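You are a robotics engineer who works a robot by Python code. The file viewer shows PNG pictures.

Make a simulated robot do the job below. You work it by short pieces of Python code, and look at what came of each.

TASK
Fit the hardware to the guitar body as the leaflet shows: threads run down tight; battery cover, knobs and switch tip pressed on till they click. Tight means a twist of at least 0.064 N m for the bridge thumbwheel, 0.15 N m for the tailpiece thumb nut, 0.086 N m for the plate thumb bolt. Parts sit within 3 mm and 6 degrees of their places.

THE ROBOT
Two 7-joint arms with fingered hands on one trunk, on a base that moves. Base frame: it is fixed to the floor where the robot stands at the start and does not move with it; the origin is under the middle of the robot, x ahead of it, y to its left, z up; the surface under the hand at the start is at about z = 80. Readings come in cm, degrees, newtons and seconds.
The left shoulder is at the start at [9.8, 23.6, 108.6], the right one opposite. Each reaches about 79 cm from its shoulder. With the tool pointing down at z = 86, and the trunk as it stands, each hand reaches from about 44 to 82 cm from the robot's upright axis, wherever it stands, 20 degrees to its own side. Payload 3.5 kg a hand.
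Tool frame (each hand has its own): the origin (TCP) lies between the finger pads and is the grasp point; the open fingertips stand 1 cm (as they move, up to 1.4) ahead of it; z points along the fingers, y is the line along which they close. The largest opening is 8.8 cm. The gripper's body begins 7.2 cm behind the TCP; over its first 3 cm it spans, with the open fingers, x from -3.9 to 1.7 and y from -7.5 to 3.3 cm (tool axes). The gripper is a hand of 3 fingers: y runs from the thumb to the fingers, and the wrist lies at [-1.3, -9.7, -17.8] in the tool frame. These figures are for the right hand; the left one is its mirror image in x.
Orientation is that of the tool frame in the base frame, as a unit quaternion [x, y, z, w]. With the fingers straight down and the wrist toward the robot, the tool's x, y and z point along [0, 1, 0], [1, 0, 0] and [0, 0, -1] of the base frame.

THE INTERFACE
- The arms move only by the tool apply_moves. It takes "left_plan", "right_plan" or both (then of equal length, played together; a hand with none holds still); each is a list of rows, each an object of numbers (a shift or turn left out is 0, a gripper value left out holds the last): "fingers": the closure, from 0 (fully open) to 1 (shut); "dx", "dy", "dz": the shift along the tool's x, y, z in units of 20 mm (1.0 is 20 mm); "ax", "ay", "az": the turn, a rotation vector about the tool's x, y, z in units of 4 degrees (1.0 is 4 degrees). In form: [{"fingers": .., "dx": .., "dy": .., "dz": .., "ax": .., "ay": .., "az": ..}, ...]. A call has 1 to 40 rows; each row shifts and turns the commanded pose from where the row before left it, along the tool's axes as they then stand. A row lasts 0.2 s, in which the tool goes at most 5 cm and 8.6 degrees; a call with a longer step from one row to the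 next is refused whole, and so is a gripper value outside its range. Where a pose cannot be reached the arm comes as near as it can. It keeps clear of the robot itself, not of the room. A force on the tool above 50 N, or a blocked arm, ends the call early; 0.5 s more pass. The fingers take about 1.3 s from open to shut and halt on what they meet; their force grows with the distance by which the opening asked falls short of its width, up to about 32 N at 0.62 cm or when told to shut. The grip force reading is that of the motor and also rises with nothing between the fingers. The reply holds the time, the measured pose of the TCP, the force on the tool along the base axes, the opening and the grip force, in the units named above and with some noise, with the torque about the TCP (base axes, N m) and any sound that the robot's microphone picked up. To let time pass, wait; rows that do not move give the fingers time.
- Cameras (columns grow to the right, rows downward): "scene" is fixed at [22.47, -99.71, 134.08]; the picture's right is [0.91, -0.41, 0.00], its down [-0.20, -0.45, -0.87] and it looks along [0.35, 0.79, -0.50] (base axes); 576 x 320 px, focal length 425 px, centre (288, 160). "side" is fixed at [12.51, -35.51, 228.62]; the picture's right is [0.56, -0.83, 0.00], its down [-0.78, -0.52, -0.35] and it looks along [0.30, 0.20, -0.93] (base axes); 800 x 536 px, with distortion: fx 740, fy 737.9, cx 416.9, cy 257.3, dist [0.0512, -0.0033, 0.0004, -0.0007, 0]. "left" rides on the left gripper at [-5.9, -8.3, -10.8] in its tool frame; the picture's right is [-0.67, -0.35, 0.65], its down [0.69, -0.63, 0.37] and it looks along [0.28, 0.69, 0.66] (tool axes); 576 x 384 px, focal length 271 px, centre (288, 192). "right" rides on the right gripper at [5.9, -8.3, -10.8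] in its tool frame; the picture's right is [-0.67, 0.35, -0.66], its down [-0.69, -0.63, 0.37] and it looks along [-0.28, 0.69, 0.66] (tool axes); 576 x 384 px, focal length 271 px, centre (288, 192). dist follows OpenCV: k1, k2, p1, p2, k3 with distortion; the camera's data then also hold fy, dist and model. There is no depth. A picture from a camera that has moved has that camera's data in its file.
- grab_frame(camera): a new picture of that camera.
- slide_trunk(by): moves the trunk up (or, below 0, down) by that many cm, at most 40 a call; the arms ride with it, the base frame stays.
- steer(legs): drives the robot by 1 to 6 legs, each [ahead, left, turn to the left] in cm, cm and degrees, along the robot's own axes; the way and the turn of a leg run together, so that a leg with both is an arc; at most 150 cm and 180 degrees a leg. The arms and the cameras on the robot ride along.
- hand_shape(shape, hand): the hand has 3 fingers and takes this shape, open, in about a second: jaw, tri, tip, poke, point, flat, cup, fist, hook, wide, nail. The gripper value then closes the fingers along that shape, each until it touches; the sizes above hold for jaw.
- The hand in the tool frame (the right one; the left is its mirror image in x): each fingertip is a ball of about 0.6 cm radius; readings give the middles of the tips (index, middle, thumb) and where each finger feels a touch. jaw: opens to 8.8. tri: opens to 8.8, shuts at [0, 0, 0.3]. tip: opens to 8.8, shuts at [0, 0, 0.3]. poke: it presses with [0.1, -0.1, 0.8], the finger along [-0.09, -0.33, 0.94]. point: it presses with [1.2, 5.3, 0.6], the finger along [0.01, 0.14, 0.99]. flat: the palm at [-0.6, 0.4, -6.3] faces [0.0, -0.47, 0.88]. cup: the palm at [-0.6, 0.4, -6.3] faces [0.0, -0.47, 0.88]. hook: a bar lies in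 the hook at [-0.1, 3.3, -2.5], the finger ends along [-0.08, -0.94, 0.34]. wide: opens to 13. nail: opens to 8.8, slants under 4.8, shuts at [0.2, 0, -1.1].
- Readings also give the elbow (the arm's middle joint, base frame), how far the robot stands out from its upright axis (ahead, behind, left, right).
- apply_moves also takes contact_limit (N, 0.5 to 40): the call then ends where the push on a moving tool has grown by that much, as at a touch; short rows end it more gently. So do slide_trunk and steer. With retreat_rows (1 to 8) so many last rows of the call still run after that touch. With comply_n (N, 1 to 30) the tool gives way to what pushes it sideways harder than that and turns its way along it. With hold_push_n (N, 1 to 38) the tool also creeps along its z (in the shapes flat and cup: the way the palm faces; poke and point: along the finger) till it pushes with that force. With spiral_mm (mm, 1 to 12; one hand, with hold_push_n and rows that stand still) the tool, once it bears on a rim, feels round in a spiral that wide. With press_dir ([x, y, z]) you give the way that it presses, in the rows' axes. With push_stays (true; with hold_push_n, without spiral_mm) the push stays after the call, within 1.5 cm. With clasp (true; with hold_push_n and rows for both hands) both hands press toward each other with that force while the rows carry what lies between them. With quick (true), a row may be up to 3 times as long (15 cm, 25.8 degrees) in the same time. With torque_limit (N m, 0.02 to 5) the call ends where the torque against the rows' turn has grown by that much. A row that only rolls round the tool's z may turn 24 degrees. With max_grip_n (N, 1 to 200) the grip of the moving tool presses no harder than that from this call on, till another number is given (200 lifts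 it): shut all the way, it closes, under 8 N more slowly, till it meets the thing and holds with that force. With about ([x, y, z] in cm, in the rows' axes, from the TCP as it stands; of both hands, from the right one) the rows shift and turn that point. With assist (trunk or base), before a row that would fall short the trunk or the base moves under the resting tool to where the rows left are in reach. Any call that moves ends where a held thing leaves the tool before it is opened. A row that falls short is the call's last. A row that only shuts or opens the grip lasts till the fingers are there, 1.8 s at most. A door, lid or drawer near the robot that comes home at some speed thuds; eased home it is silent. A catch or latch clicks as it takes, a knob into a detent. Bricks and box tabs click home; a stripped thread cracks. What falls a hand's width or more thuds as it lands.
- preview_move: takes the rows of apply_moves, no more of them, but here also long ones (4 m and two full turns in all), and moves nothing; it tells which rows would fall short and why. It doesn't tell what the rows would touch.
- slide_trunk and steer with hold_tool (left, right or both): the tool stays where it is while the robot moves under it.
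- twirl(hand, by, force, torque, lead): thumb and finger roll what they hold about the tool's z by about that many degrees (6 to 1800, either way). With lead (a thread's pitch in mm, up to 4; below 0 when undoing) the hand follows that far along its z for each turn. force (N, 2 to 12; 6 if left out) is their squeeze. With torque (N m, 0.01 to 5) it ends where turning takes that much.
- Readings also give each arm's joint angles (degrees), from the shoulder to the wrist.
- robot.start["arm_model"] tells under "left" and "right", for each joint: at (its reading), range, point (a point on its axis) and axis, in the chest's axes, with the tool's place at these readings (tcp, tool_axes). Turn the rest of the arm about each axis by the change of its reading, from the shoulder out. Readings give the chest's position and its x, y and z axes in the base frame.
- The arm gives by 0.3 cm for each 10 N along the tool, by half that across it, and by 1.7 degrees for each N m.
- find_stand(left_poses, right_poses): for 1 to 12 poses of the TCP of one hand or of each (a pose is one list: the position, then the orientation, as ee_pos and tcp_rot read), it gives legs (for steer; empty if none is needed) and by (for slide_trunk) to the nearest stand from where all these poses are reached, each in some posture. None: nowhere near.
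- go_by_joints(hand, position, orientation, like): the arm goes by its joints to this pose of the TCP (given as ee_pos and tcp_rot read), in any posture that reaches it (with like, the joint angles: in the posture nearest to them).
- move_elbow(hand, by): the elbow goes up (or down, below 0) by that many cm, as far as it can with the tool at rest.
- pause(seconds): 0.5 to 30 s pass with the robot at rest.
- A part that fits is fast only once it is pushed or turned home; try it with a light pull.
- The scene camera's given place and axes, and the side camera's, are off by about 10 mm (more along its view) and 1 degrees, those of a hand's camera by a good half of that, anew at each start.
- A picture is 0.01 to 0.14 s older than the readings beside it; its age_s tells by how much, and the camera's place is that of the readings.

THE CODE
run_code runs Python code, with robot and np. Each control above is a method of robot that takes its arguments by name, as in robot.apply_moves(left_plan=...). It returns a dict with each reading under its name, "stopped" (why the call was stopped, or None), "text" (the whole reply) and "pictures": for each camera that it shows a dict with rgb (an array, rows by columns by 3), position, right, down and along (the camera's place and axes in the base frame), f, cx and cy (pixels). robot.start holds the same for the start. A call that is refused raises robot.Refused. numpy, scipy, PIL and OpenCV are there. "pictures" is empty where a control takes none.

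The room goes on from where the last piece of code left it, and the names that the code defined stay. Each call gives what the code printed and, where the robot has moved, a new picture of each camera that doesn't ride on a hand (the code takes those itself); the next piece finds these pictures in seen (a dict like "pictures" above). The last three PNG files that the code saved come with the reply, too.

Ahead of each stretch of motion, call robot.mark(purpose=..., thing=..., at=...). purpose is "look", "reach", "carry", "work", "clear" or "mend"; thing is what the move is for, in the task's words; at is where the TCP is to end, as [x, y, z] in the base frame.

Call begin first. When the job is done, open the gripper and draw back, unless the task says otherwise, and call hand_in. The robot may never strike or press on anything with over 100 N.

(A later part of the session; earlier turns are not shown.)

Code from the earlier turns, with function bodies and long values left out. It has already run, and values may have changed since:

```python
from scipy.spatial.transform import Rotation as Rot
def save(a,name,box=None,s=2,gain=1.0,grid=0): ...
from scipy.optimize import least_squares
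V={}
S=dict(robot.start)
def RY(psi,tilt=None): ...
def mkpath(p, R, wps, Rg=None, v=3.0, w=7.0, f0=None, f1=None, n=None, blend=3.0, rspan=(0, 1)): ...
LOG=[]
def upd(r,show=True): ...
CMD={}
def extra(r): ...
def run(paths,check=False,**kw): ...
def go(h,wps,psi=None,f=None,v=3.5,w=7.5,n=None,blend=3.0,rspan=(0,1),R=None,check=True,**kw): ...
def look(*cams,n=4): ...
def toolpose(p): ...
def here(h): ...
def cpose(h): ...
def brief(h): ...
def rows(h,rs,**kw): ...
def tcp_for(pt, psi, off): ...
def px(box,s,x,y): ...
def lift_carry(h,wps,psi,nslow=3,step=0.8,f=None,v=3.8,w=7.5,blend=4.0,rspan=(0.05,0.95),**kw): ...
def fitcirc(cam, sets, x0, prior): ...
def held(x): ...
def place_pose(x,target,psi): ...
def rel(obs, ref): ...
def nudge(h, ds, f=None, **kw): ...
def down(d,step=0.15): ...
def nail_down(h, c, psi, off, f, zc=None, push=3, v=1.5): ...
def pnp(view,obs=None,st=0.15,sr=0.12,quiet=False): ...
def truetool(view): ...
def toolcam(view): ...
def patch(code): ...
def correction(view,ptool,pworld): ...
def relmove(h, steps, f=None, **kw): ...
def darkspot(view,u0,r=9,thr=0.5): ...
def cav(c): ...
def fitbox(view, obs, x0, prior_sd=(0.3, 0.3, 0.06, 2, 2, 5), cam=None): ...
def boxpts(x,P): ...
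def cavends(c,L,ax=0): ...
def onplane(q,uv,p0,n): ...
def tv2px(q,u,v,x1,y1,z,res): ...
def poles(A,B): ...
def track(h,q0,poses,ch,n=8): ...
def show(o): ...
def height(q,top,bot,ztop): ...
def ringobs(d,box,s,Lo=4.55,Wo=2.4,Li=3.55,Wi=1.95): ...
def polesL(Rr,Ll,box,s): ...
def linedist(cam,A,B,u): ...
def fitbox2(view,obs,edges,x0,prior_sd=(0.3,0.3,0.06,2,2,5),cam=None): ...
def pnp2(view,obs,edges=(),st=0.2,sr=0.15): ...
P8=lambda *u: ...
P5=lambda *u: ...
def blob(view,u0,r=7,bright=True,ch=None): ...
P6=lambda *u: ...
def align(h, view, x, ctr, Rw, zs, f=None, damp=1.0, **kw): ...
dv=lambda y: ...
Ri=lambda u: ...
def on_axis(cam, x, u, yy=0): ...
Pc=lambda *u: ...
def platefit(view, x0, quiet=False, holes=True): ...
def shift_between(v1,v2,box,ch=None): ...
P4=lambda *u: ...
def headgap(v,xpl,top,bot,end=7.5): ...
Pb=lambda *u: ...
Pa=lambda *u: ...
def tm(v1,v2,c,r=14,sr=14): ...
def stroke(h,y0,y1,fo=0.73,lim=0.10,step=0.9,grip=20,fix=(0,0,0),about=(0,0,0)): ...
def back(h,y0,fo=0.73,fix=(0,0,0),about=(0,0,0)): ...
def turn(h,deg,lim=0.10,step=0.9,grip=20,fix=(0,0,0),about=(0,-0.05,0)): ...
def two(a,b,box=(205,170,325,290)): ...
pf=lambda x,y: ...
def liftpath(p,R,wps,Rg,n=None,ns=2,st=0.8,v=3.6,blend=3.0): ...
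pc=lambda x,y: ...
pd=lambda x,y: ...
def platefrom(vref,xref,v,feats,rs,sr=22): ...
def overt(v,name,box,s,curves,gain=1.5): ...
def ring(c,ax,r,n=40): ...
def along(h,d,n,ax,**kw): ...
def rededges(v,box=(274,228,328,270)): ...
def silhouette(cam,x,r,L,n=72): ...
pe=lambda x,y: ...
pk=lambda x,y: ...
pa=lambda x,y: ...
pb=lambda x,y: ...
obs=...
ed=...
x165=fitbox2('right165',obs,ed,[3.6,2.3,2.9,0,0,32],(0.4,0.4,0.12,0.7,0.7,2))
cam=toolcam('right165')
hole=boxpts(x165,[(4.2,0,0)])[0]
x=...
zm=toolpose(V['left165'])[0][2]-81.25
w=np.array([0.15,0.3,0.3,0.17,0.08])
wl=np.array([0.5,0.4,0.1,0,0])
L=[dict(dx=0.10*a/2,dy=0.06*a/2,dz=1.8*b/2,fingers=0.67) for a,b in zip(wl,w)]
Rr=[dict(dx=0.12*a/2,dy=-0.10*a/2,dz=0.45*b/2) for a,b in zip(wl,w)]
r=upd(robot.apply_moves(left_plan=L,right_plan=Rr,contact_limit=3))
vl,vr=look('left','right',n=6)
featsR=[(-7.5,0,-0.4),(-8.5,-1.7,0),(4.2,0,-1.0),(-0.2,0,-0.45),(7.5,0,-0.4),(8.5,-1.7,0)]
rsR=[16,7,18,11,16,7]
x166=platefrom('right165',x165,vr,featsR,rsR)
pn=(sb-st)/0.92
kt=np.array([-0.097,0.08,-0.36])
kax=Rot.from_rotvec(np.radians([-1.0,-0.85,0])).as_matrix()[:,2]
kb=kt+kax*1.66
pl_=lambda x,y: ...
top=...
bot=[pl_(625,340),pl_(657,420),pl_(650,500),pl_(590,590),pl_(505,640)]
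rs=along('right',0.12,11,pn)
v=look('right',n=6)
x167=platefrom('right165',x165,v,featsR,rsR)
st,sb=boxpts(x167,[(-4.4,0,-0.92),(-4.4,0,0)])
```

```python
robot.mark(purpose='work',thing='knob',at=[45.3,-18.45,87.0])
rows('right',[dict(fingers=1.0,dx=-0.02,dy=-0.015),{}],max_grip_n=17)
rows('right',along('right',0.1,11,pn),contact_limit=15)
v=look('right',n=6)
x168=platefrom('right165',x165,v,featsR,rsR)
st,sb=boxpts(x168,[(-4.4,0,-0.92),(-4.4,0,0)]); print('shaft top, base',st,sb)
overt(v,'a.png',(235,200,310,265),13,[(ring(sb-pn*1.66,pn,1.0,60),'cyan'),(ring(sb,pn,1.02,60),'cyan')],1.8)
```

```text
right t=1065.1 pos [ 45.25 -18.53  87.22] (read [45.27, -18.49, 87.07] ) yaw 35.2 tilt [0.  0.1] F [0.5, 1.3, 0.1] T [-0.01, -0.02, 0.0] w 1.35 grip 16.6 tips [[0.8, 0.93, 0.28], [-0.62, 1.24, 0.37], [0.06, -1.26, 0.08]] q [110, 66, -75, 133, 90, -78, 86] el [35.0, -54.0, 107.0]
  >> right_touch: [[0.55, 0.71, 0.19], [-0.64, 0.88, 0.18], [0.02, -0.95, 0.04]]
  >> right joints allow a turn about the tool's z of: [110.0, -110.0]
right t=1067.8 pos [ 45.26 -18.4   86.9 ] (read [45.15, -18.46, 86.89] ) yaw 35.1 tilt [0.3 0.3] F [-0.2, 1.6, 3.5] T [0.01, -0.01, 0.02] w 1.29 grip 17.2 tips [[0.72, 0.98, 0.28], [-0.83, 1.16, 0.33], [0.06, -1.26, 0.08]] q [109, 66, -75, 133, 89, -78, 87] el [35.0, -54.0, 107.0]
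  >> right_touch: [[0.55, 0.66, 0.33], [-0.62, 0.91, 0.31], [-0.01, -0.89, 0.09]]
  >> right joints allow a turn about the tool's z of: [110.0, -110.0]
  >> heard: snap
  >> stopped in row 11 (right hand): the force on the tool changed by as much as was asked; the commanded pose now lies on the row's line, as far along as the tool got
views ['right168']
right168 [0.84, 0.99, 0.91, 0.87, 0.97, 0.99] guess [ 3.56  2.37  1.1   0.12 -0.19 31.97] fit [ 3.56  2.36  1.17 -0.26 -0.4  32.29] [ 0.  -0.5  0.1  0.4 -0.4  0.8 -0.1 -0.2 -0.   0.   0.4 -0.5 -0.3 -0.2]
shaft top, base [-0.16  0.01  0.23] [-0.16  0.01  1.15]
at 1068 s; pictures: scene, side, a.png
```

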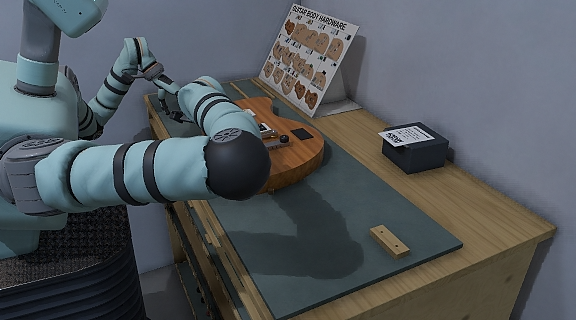

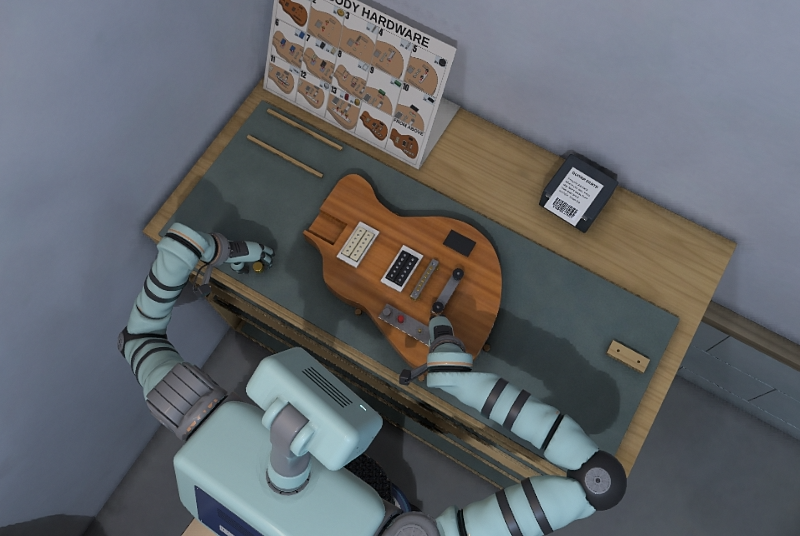

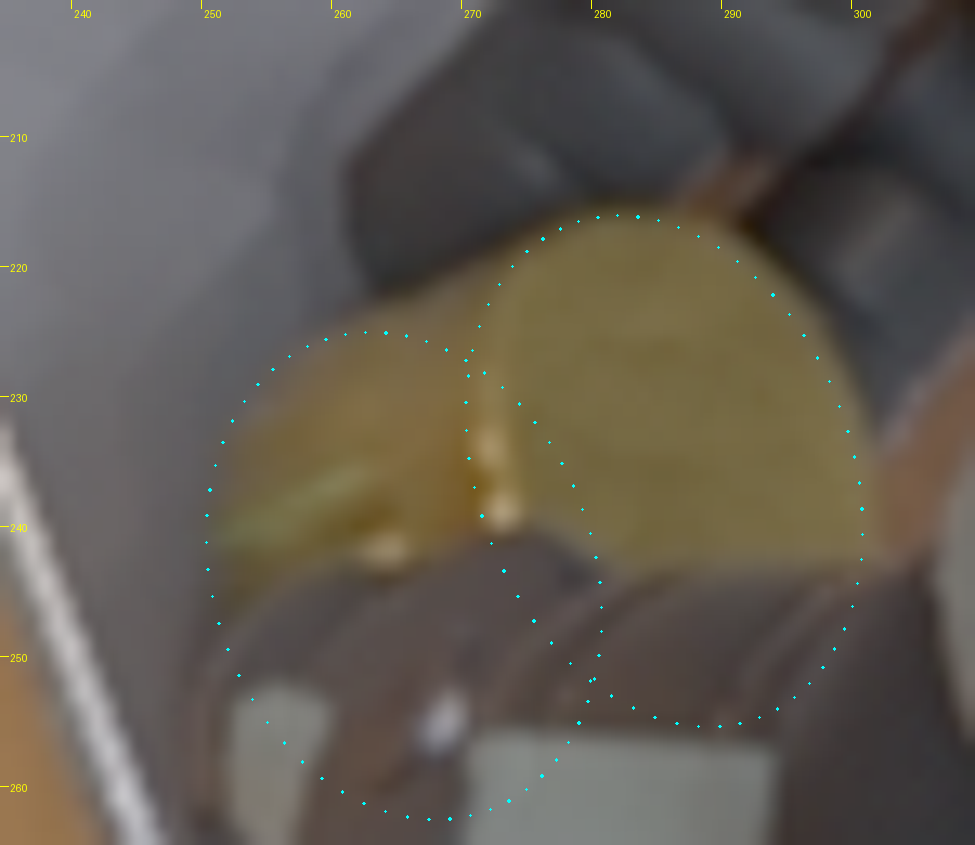

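```python
rows('right',along('right',-0.06,6,pn)+[{},{},{}],contact_limit=6.5)
pull=S.get('right_mean force'); print('pull',pull)
v=look('right',n=6)
x169=platefrom('right165',x165,v,featsR,rsR)
st,sb=boxpts(x169,[(-4.4,0,-0.92),(-4.4,0,0)]); print('shaft top, base',st,sb)
overt(v,'a.png',(235,200,310,265),13,[(ring(sb-pn*1.66,pn,1.0,60),'cyan'),(ring(sb,pn,1.02,60),'cyan')],1.8)
if S['right_contact_force'][2]<-1.2 or pull[2]<-1.5:
    robot.mark(purpose='reach',thing='knob',at=[38.7,22.15,82.84])
    r=upd(robot.apply_moves(left_plan=[dict(dx=-0.06/2,dy=0.25/2),dict(fingers=1.0),{},{}],right_plan=[{},dict(fingers=0.65),{},{}],max_grip_n=7)); brief('left'); brief('right'); extra(r)
    vl=look('left',n=6); save(V[vl],'b.png',(255,205,345,295),10,1.7,10)
```

```text
right t=1069.7 pos [ 45.22 -18.57  87.02] (read [45.29, -18.45, 86.99] ) yaw 35.2 tilt [ 0.  -0.1] F [1.2, 3.0, -4.3] T [0.06, -0.01, 0.03] w 1.23 grip 16.7 tips [[0.72, 0.98, 0.28], [-0.79, 1.13, 0.29], [0.06, -1.26, 0.08]] q [110, 66, -75, 133, 90, -78, 87] el [36.0, -54.0, 107.0]
  >> left_mean force: [-0.04, 0.11, 0.24]
  >> right_mean force: [-0.18, 3.47, -3.47]
  >> right_touch: [[0.66, 0.84, 0.33], [-0.67, 0.86, 0.21], [0.01, -0.92, 0.07]]
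  >> right joints allow a turn about the tool's z of: [110.0, -110.0]
pull [-0.18, 3.47, -3.47]
views ['right169']
right169 [0.83, 0.98, 0.92, 0.88, 0.94, 0.99] guess [ 3.67  2.51  1.19 -0.27  0.09 32.11] fit [ 3.59  2.41  1.22 -0.63 -0.06 32.33] [-0.1 -0.7  0.1  0.6 -0.3  0.7 -0.  -0.3  0.1 -0.   0.2 -0.4 -0.3 -0.1]
shaft top, base [-0.12  0.05  0.31] [-0.13  0.05  1.23]
left t=1071.4 pos [38.69 22.17 82.75] (read [38.82, 22.07, 82.67] ) yaw -34.8 tilt [-0.1  0.2] F [0.0, 0.2, 1.1] T [-0.02, 0.01, -0.01] w 1.24 grip 7.1 tips [[-0.75, 1.11, 0.45], [0.75, 1.28, 0.27], [-0.04, -1.5, 0.28]] q [19, 46, 38, 135, 127, -135, 43] el [13.0, 33.0, 79.0]
right t=1071.4 pos [ 45.26 -18.5   87.14] (read [45.3, -18.63, 87.13] ) yaw 35.2 tilt [ 0.  -0.2] F [0.6, 0.4, 1.0] T [-0.01, -0.02, 0.01] w 3.11 grip 0.0 tips [[0.71, 2.17, 0.32], [-0.82, 2.07, 0.26], [-0.03, -2.26, 0.14]] q [110, 66, -75, 133, 90, -78, 86] el [36.0, -54.0, 107.0]
  >> left_mean force: [-0.3, 0.02, 0.18]
  >> left_touch: [[-0.62, 0.66, 0.29], [0.56, 0.79, 0.49], [-0.06, -1.15, 0.28]]
  >> right_mean force: [-0.07, -0.23, 0.09]
  >> left joints allow a turn about the tool's z of: [70.0, -30.0]
  >> right joints allow a turn about the tool's z of: [110.0, -110.0]
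views ['left170']
at 1071 s; pictures: scene, side, a.png, b.png
```

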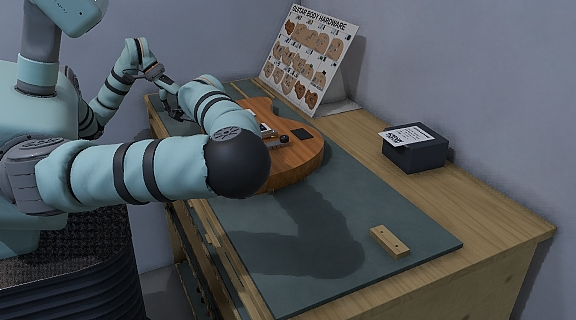

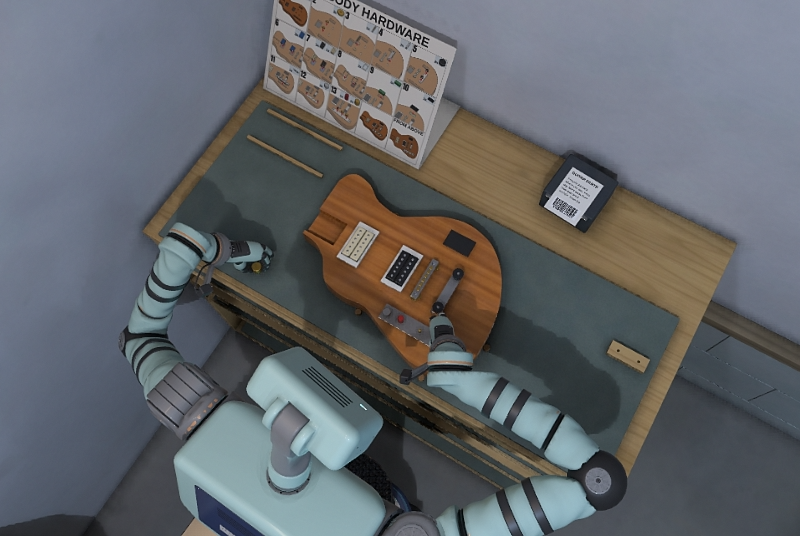

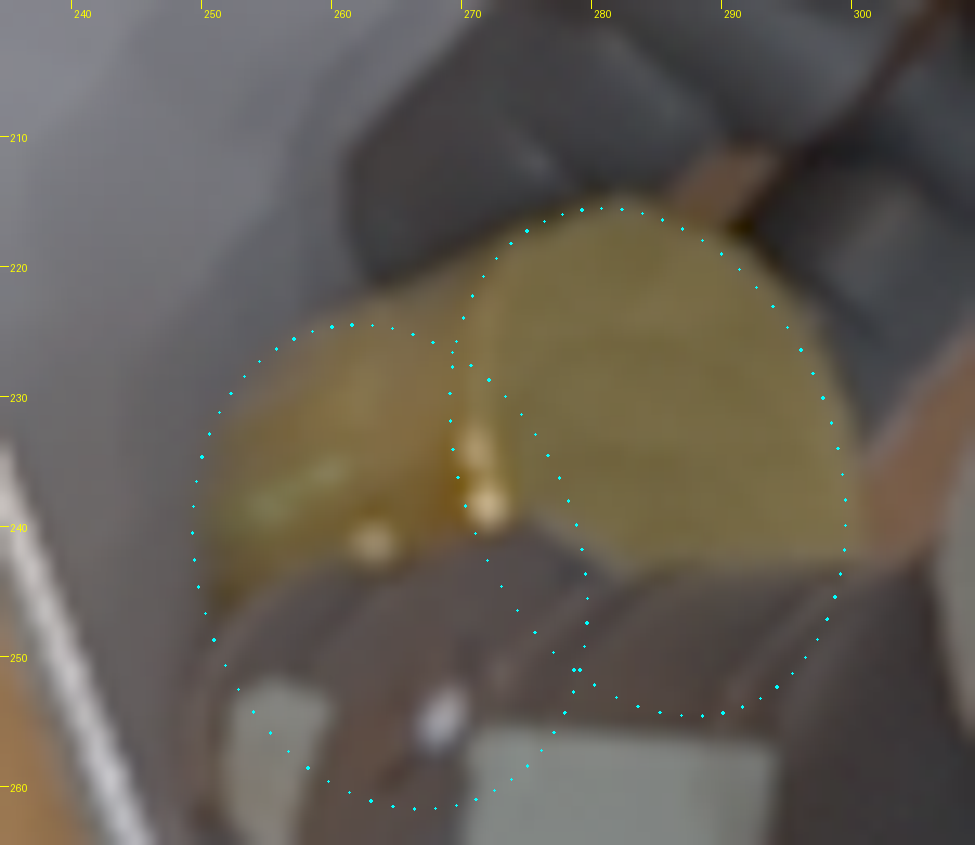

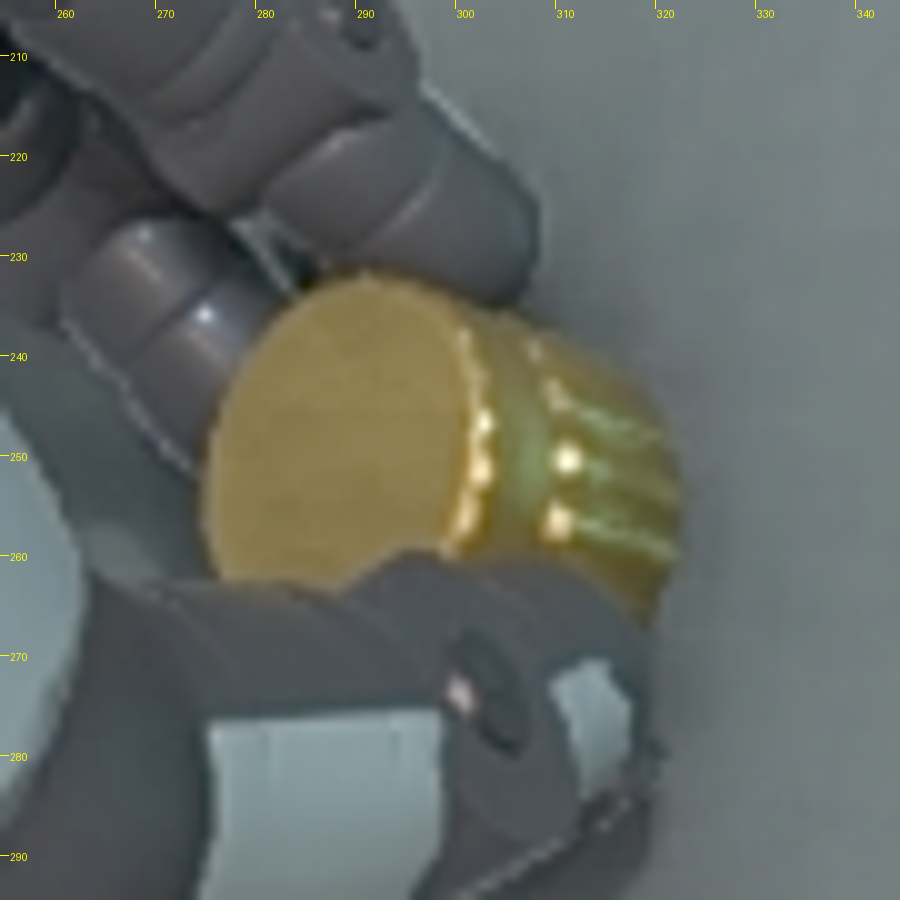

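```python
robot.mark(purpose='carry',thing='knob',at=[45.0,-14.32,88.7])
CMD.clear()
pr,Rr=here('right'); pl,Rl=here('left')
pathL=liftpath(pl,Rl,[(pl[0]+0.8,pl[1]-1,93),(42,10,96)],RY(-30),n=12,blend=4)
pathR=[(pr+[0,0,0.7],Rr,None),(pr+[0,0,1.9],Rr,None)]
pathR+=mkpath(pathR[-1][0],Rr,[(pr[0]+0.3,pr[1]-1.5,93),(52,-44,98)],RY(10),f1=0.0,n=12,blend=4,rspan=(0.15,1))
pathR=[(p,R,(f if i>=5 else None)) for i,(p,R,f) in enumerate(pathR)]
run({'left':pathL,'right':pathR},True)
```

```text
left t=1075.2 pos [41.95  9.99 96.01] (read [41.96, 10.01, 96.17] ) yaw -30.1 tilt [ 0.  -0.4] F [0.2, -0.8, -0.7] T [0.03, 0.0, 0.01] w 1.29 grip 7.0 tips [[-0.69, 0.97, 0.29], [0.76, 1.17, 0.26], [-0.04, -1.5, 0.28]] q [58, 78, 5, 135, 130, -115, 73] el [25.0, 38.0, 97.0]
right t=1075.2 pos [ 51.79 -44.09  98.05] (read [51.73, -44.13, 97.96] ) yaw 9.7 tilt [-0.1  0.3] F [0.8, 0.4, 0.2] T [-0.02, 0.02, 0.02] w 8.28 grip 0.0 tips [[0.69, 4.89, 0.18], [-0.85, 5.07, 0.36], [-0.04, -5.01, 0.03]] q [110, 103, -69, 117, 116, -80, 58] el [19.0, -64.0, 110.0]
  >> left_touch: [[-0.52, 0.72, 0.33], [0.55, 0.87, 0.37], [0.05, -1.06, 0.18]]
  >> left joints allow a turn about the tool's z of: [60.0, -70.0]
  >> right joints allow a turn about the tool's z of: [80.0, -70.0]
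at 1075 s; pictures: scene, side
```

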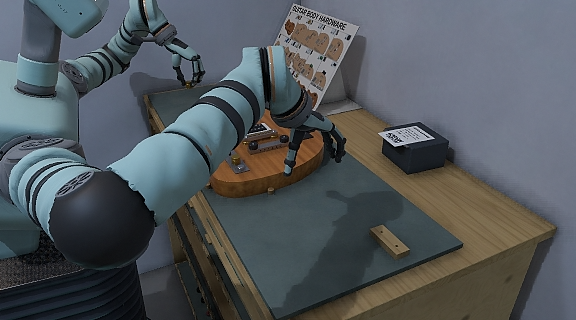

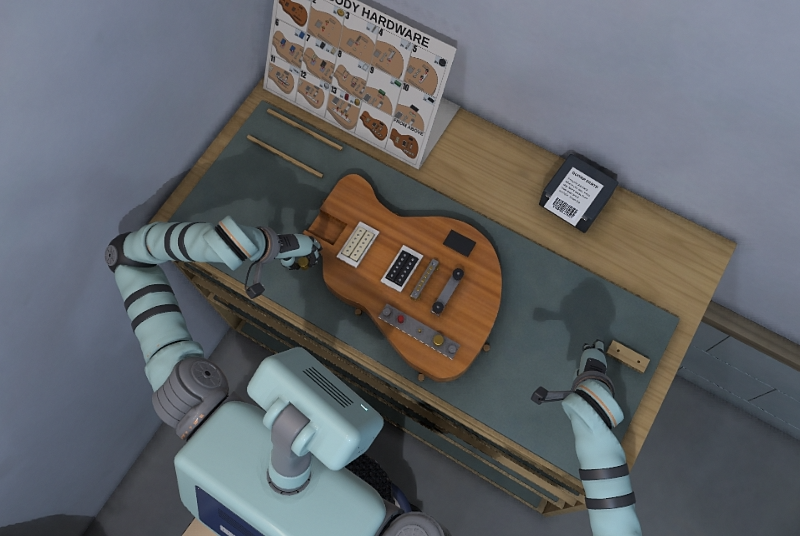

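```python
go('left',[(44.7,-12.5,92.5),(45.0,-14.32,90.2),(45.0,-14.32,88.65)],psi=-25,v=3.2,blend=2.0)
v=look('left',n=6)
save(V[v],'a.png',None,2,1.4,50); save(V[v],'b.png',(265,215,345,285),12,1.6,10)
```

```text
left t=1077.8 pos [ 45.03 -14.32  88.52] (read [45.09, -14.4, 88.46] ) yaw -24.7 tilt [0.1 0.5] F [0.1, 0.1, -0.4] T [0.0, 0.01, -0.03] w 1.3 grip 6.9 tips [[-0.77, 0.92, 0.28], [0.76, 1.17, 0.26], [-0.04, -1.49, 0.16]] q [95, 39, -52, 125, 100, -124, 114] el [40.0, 18.0, 97.0]
  >> left_touch: [[-0.45, 0.64, 0.35], [0.61, 0.79, 0.28], [0.02, -1.07, 0.18]]
  >> left joints allow a turn about the tool's z of: [130.0, -80.0]
views ['left171']
at 1078 s; pictures: scene, side, a.png, b.png
```

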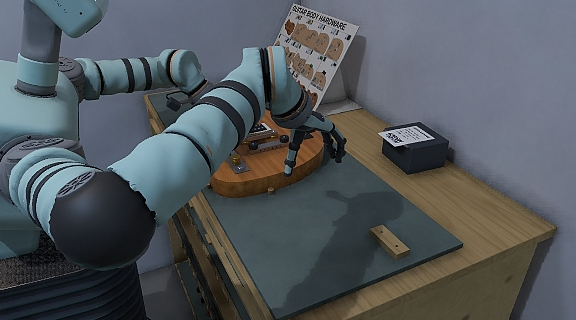

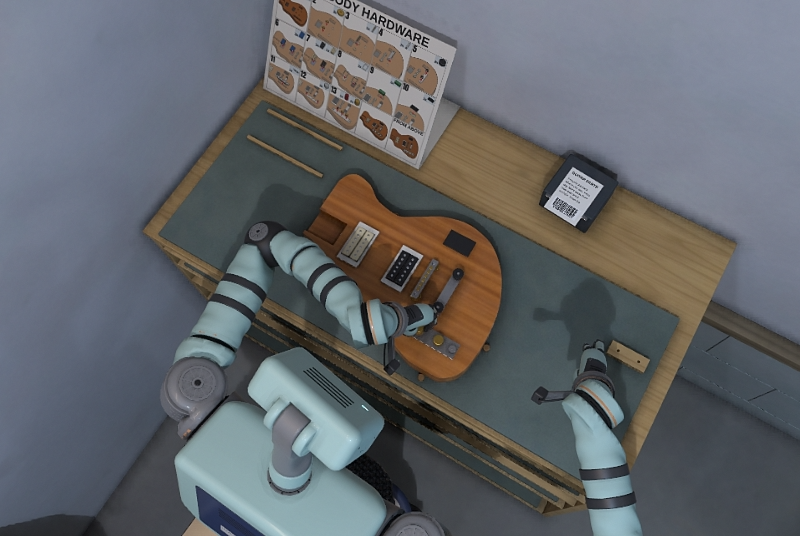

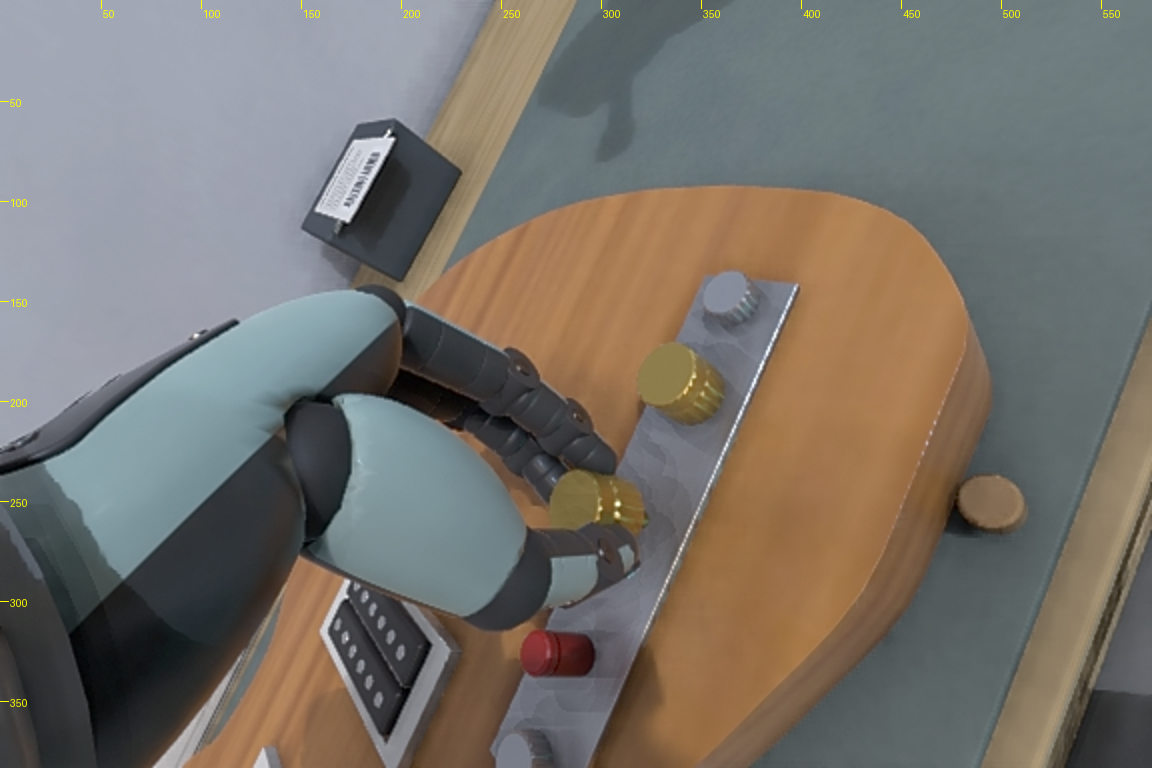

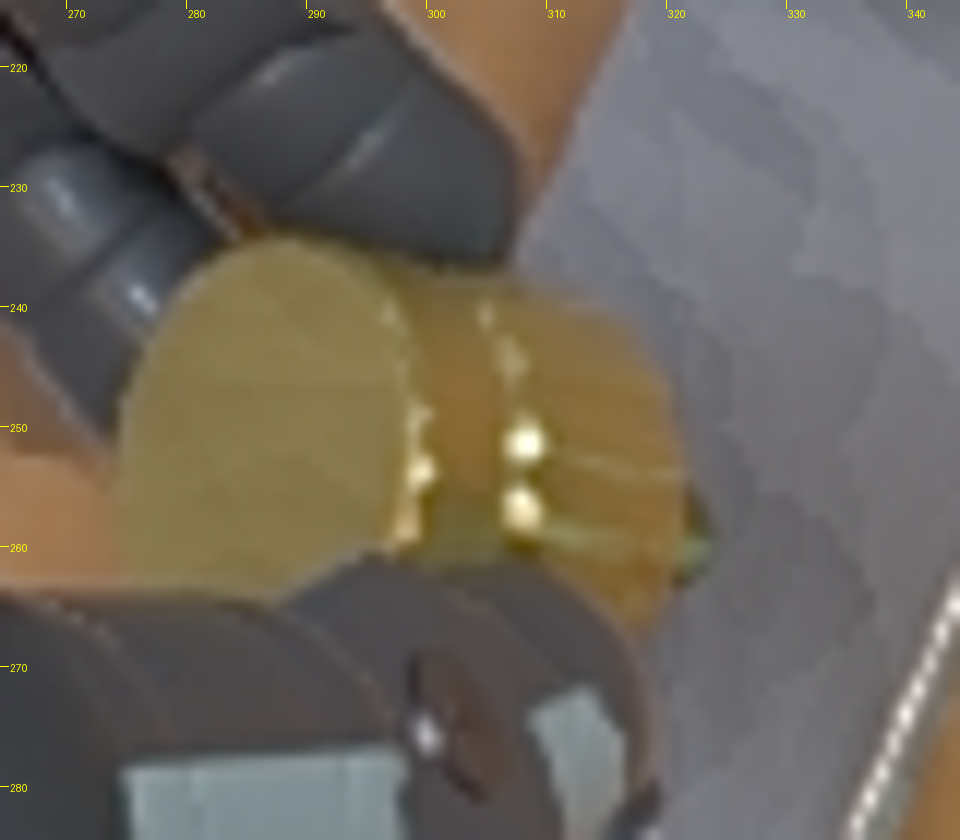

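```python
save(V['left171'],'a.png',(310,125,410,225),9,1.5,10); save(V['left171'],'b.png',(235,294,335,384),9,1.6,10)
```

```text
at 1078 s; pictures: a.png, b.png
```

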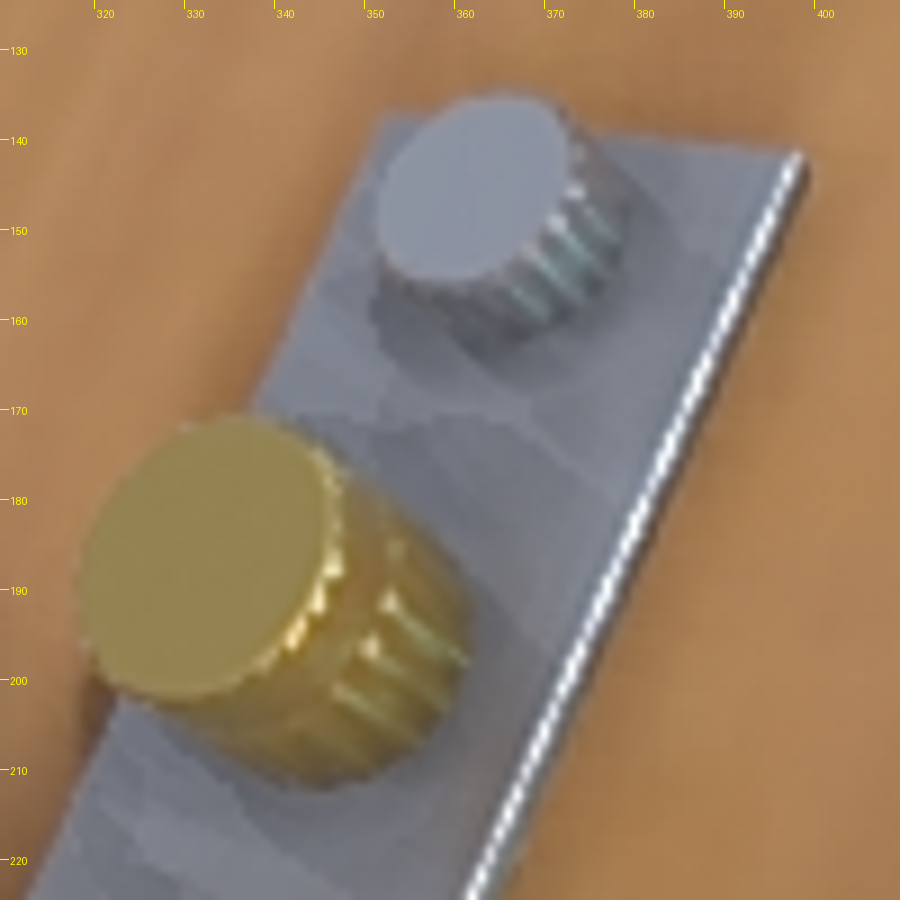

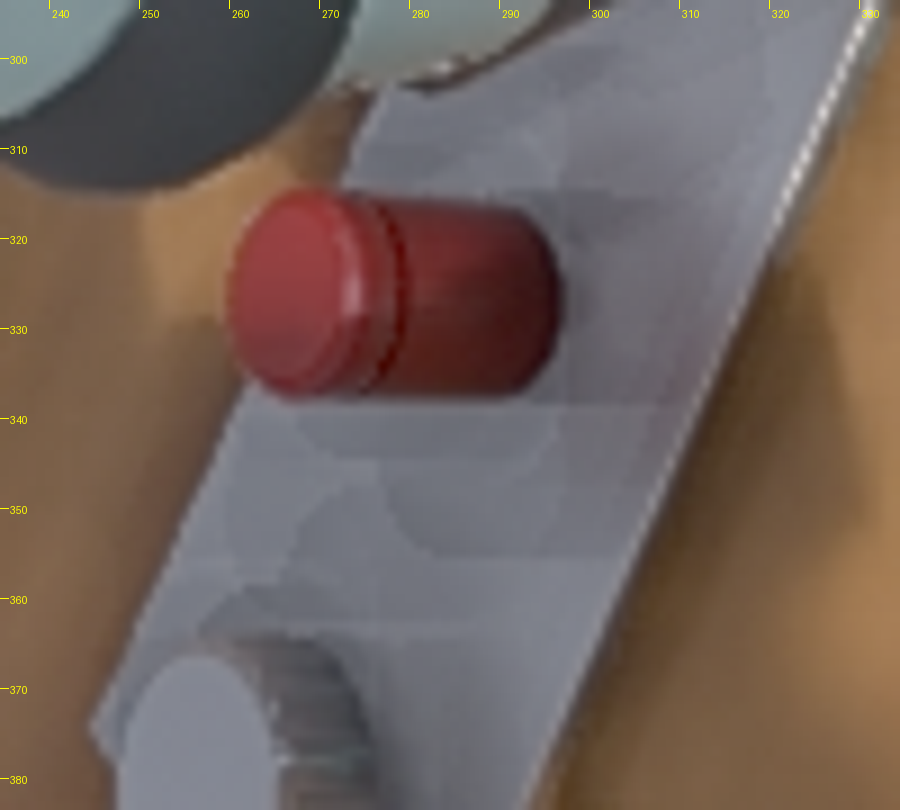

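```python
pa=lambda x,y:px((310,125),9,x,y); pb=lambda x,y:px((235,294),9,x,y); pc=lambda x,y:px((265,215),12,x,y)
obs=[((-8.5,1.7,0),pa(388,110)),((-8.5,-1.7,0),pa(800,151)),((8.5,1.7,0),pb(88,725))]
ed=[((-8,1.7,0),(8,1.7,0),u) for u in [pa(280,345),pa(70,810),pc(590,100),pb(220,440),pb(130,635)]]+[((-8,-1.7,0),(8,-1.7,0),u) for u in [pa(640,515),pa(480,880),pc(905,715),pb(800,170),pb(650,520),pb(535,785)]]
x171=fitbox2('left171',obs,ed,[0.2,-0.1,2.72,0,0,-27.8],(0.4,0.4,0.1,0.7,0.7,2))
st,sb=boxpts(x171,[(-0.2,0,-0.92),(-0.2,0,0)]); print('shaft top, base',st,sb); pn=(sb-st)/0.92
cam=toolcam('left171')
top=[pa(77,590),pa(105,510),pa(170,440),pa(245,415),pa(318,455),pa(335,520),pa(333,565),pa(316,600),pa(293,637),pa(230,688),pa(160,698),pa(100,670)]
bot=[pa(455,570),pa(470,630),pa(452,705),pa(390,770),pa(320,792)]
hole=boxpts(x171,[(-4.4,0,0)])[0]
x=fitcirc(cam,[(top,1.0,0),(bot,1.02,1.66)],np.r_[hole-[0,0,1.7],0,0],lambda x:np.r_[(x[:2]+Rot.from_rotvec(np.radians([x[3],x[4],0])).as_matrix()[:2,2]*1.66-hole[:2])/0.04,(x[3:5]-x171[3:5])/3]); print('knob2 top over plate',hole[2]-x[2],hole)
top=[pc(118,480),pc(135,375),pc(195,280),pc(285,237),pc(350,260),pc(390,315),pc(417,412),pc(420,470),pc(405,525),pc(125,570)]
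bot=[pc(620,320),pc(665,385),pc(687,470),pc(680,560),pc(650,630)]
T=np.array([L['left_touch'] for L in LOG[-3:]],float); m=T.mean(0)
s=least_squares(lambda c:np.r_[np.linalg.norm(m[:,:2]-c[:2],axis=1)-c[2],(c[2]-0.99)*2],[0,0,0.6]); print('touch centre',s.x,m)
for z0 in(-0.35,-0.45,-0.55):
    xk=fitcirc(cam,[(top,1.0,0),(bot,1.02,1.66)],[0,0,-0.2,0,0],lambda x:np.r_[(x[2]-z0)/0.01,x[3]/8,x[4]/8])
    axk=Rot.from_rotvec(np.radians([xk[3],xk[4],0])).as_matrix()[:,2]; Bk=xk[:3]+axk*1.66; print('   at grip',xk[:3]+axk*(0.3-xk[2]),'bottom',Bk)
overt('left171','a.png',(265,215,345,285),12,[(ring(xk[:3],axk,1.0,60),'yellow'),(ring(Bk,axk,1.02,60),'yellow'),(ring(st,pn,0.3,20),'cyan'),(ring(sb,pn,0.3,20),'cyan')],1.7)
```

```text
fit [  0.19   0.04   2.81   0.29  -0.08 -28.21] sd [0.04 0.04 0.04 0.4  0.5  0.36] res [-0.2  0.2  0.1 -0.2  0.1  0.1 -0.   0.2  0.3  0.1 -0.1 -0.1 -0.1 -0.4 -0.1  0.2  0.3]
shaft top, base [0.01 0.13 1.89] [0.01 0.13 2.81]
[-3.62  2.12  1.04  1.59 -0.53] [0.01 0.03 0.04 0.55 0.67] rms 0.73
knob2 top over plate 1.7694862351441207 [-3.69  2.12  2.81]
touch centre [ 0.12 -0.09  1.  ] [[-0.53  0.67  0.32]
 [ 0.57  0.82  0.38]
 [ 0.   -1.09  0.21]]
[ 0.23 -0.17 -0.35 -0.58 -9.08] [0.01 0.02 0.01 0.87 0.66] rms 0.51
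   at grip [ 0.13 -0.17  0.29] bottom [-0.03 -0.16  1.29]
[ 0.18 -0.25 -0.45 -0.36 -9.06] [0.01 0.02 0.01 0.87 0.66] rms 0.51
   at grip [ 0.06 -0.24  0.29] bottom [-0.08 -0.24  1.19]
[ 0.13 -0.32 -0.55 -0.15 -9.03] [0.01 0.02 0.01 0.87 0.65] rms 0.78
   at grip [ 0.   -0.31  0.29] bottom [-0.13 -0.31  1.09]
at 1078 s; pictures: a.png
```

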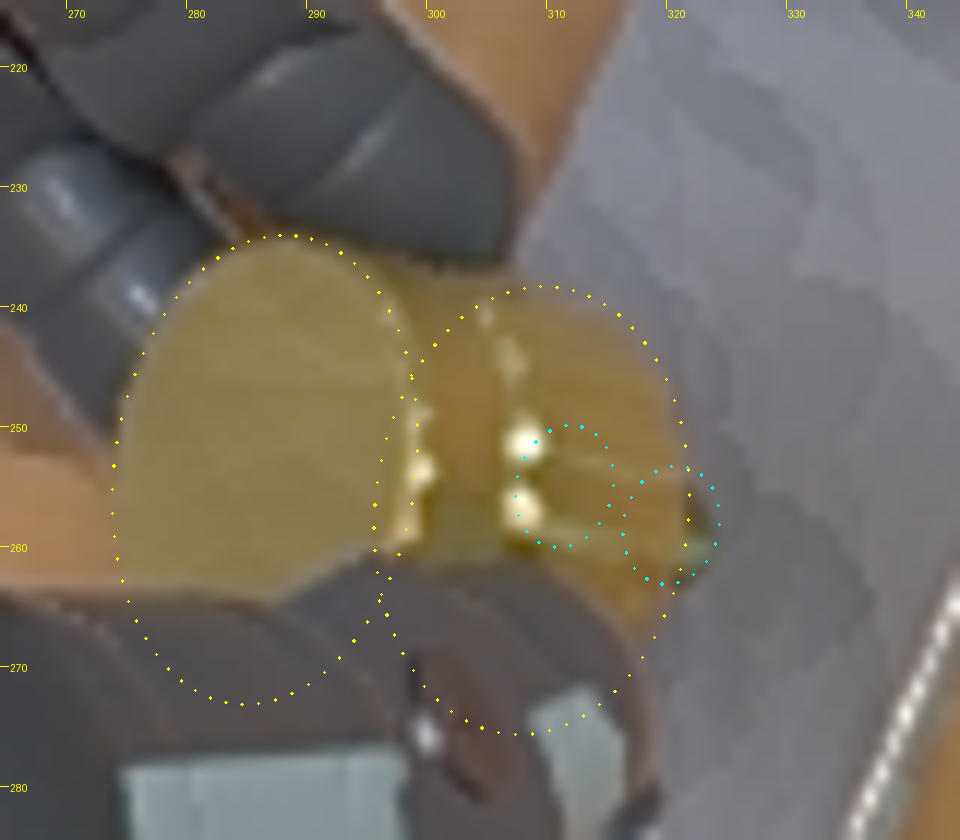

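```python
rs=[dict(ax=0.6/4*k,ay=8.6/4*k,dx=0.02/2*k,dy=0.29/2*k,dz=0.3/2*k) for k in(0.2,0.3,0.3,0.2)]
print(robot.preview_move(left_plan=rs)['text'][:200])
rows('left',rs,about=[-0.035,-0.17,1.28])
v=look('left',n=6)
featsL=[(-7.5,0,-0.4),(-8.5,-1.7,0),(-8.5,1.7,0),(-4.4,0,-0.9),(4.2,0,-1.0)]; rsL=[15,7,6,22,19]
x172=platefrom('left171',x171,v,featsL,rsL)
st,sb=boxpts(x172,[(-0.2,0,-0.92),(-0.2,0,0)]); print('shaft top, base',st,sb); pn=(sb-st)/0.92
overt(v,'a.png',(265,215,345,285),12,[(ring(st,pn,0.3,20),'cyan'),(ring(sb,pn,0.3,20),'cyan')],1.7)
save(V[v],'b.png',None,2,1.4,50)
```

```text
every row is in reach
left fingertips at the last pose, as now bent (base frame): [[45.9, -15.3, 87.8], [46.8, -14.1, 88.0], [44.0, -13.7, 88.0]]
left t=1078.8 pos [ 45.22 -14.63  88.21] (read [45.31, -14.58, 88.3] ) yaw -24.7 tilt [3.  8.4] F [0.1, 0.2, -1.0] T [0.07, 0.0, -0.01] w 1.3 grip 6.8 tips [[-0.77, 0.92, 0.28], [0.76, 1.17, 0.26], [-0.04, -1.49, 0.16]] q [102, 37, -59, 122, 103, -128, 117] el [41.0, 16.0, 100.0]
  >> left_touch: [[-0.4, 0.78, 0.28], [0.71, 0.76, 0.32], [-0.02, -1.16, 0.25]]
  >> left joints allow a turn about the tool's z of: [120.0, -70.0]
views ['left172']
left172 [0.94, 0.97, 0.99, 0.81, 0.79] guess [  0.02  -0.24   2.54   1.69  -8.54 -28.2 ] fit [ -0.07  -0.17   2.62   1.53  -9.24 -27.98] [ 0.1 -0.3 -0.6  0.  -0.1  0.1  1.   0.2 -0.4  0.  -0.1 -0.5]
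shaft top, base [-0.1  -0.09  1.68] [-0.25 -0.07  2.59]
at 1079 s; pictures: scene, side, a.png, b.png
```

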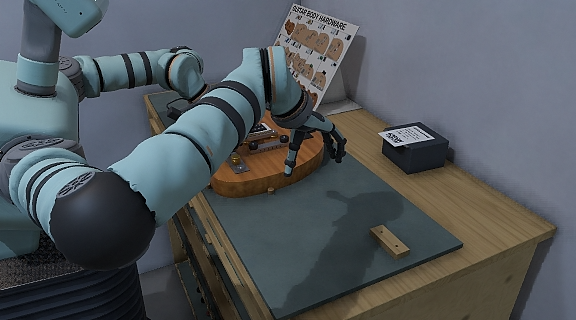

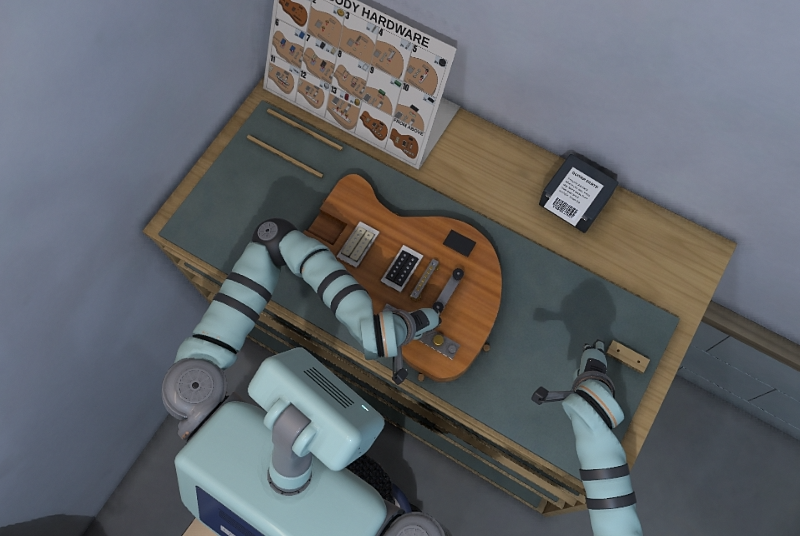

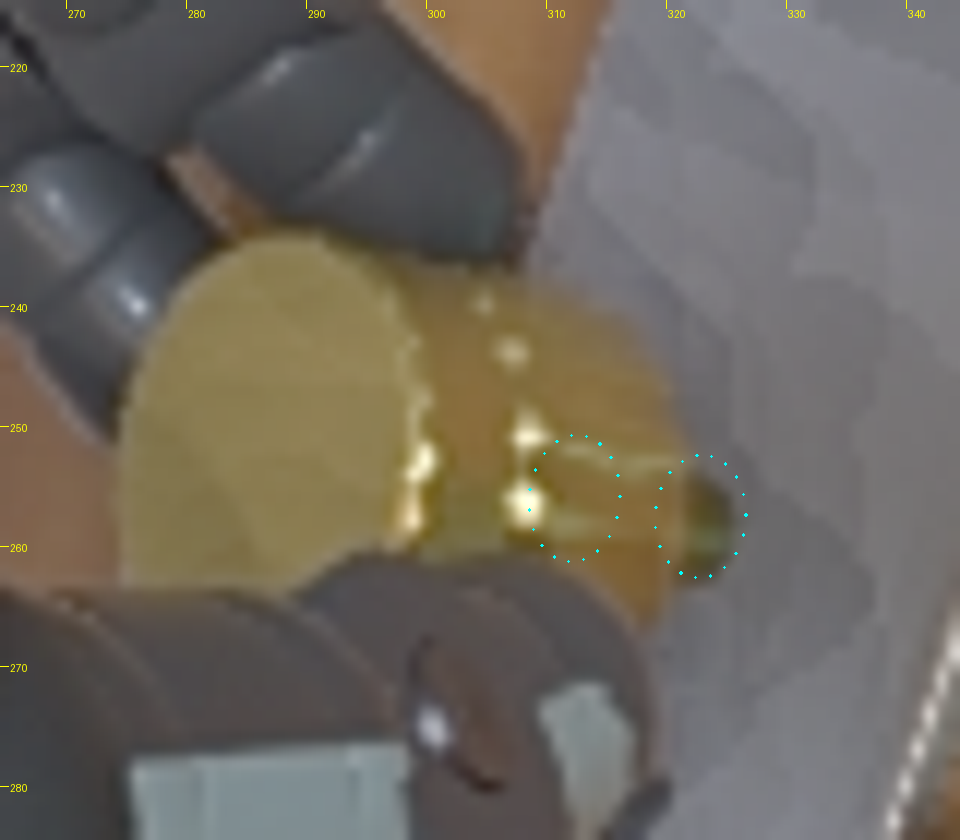

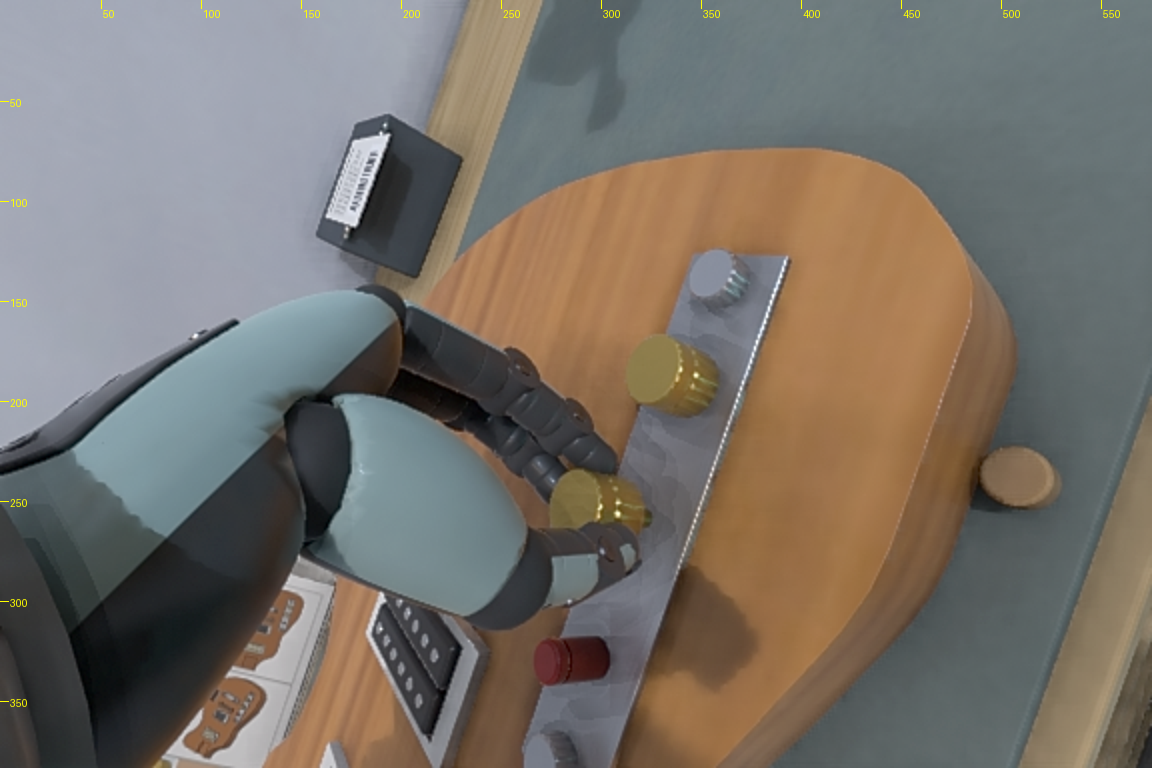

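```python
robot.mark(purpose='carry',thing='knob',at=[45.25,-14.65,87.05])
rs=along('left',0.12,13,pn); rs[0]['dx']+=0.012; rs[0]['dy']+=0.02
rows('left',rs,contact_limit=2.6)
v=look('left',n=6)
x173=platefrom('left172',x172,v,featsL,rsL)
st,sb=boxpts(x173,[(-0.2,0,-0.92),(-0.2,0,0)]); print('shaft top, base',st,sb)
overt(v,'a.png',(265,215,345,285),12,[(ring(st,pn,0.3,20),'cyan'),(ring(sb,pn,1.02,60),'cyan')],1.7)
```

```text
left t=1081.3 pos [ 45.25 -14.72  87.34] (read [45.26, -14.65, 87.22] ) yaw -24.8 tilt [2.9 8.3] F [-0.3, 0.8, -0.4] T [-0.01, -0.01, 0.01] w 1.32 grip 6.7 tips [[-0.77, 0.92, 0.28], [0.78, 1.1, 0.22], [-0.04, -1.49, 0.16]] q [99, 36, -59, 123, 101, -129, 117] el [41.0, 15.0, 99.0]
  >> left_touch: [[-0.53, 0.57, 0.14], [0.64, 0.76, 0.21], [0.08, -1.05, 0.06]]
  >> left joints allow a turn about the tool's z of: [130.0, -70.0]
  >> stopped in row 10 (left hand): the force on the tool changed by as much as was asked; the commanded pose now lies on the row's line, as far along as the tool got
views ['left173']
left173 [0.98, 0.97, 0.99, 0.93, 0.97] guess [  0.14  -0.24   1.77   1.47  -9.08 -28.05] fit [  0.15  -0.2    1.67   1.25  -9.59 -27.94] [ 0.   0.  -0.2 -0.2 -0.1  0.1  0.6  0.2 -0.3 -0.  -0.2 -0.4]
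shaft top, base [ 0.12 -0.13  0.73] [-0.03 -0.11  1.64]
at 1081 s; pictures: scene, side, a.png
```

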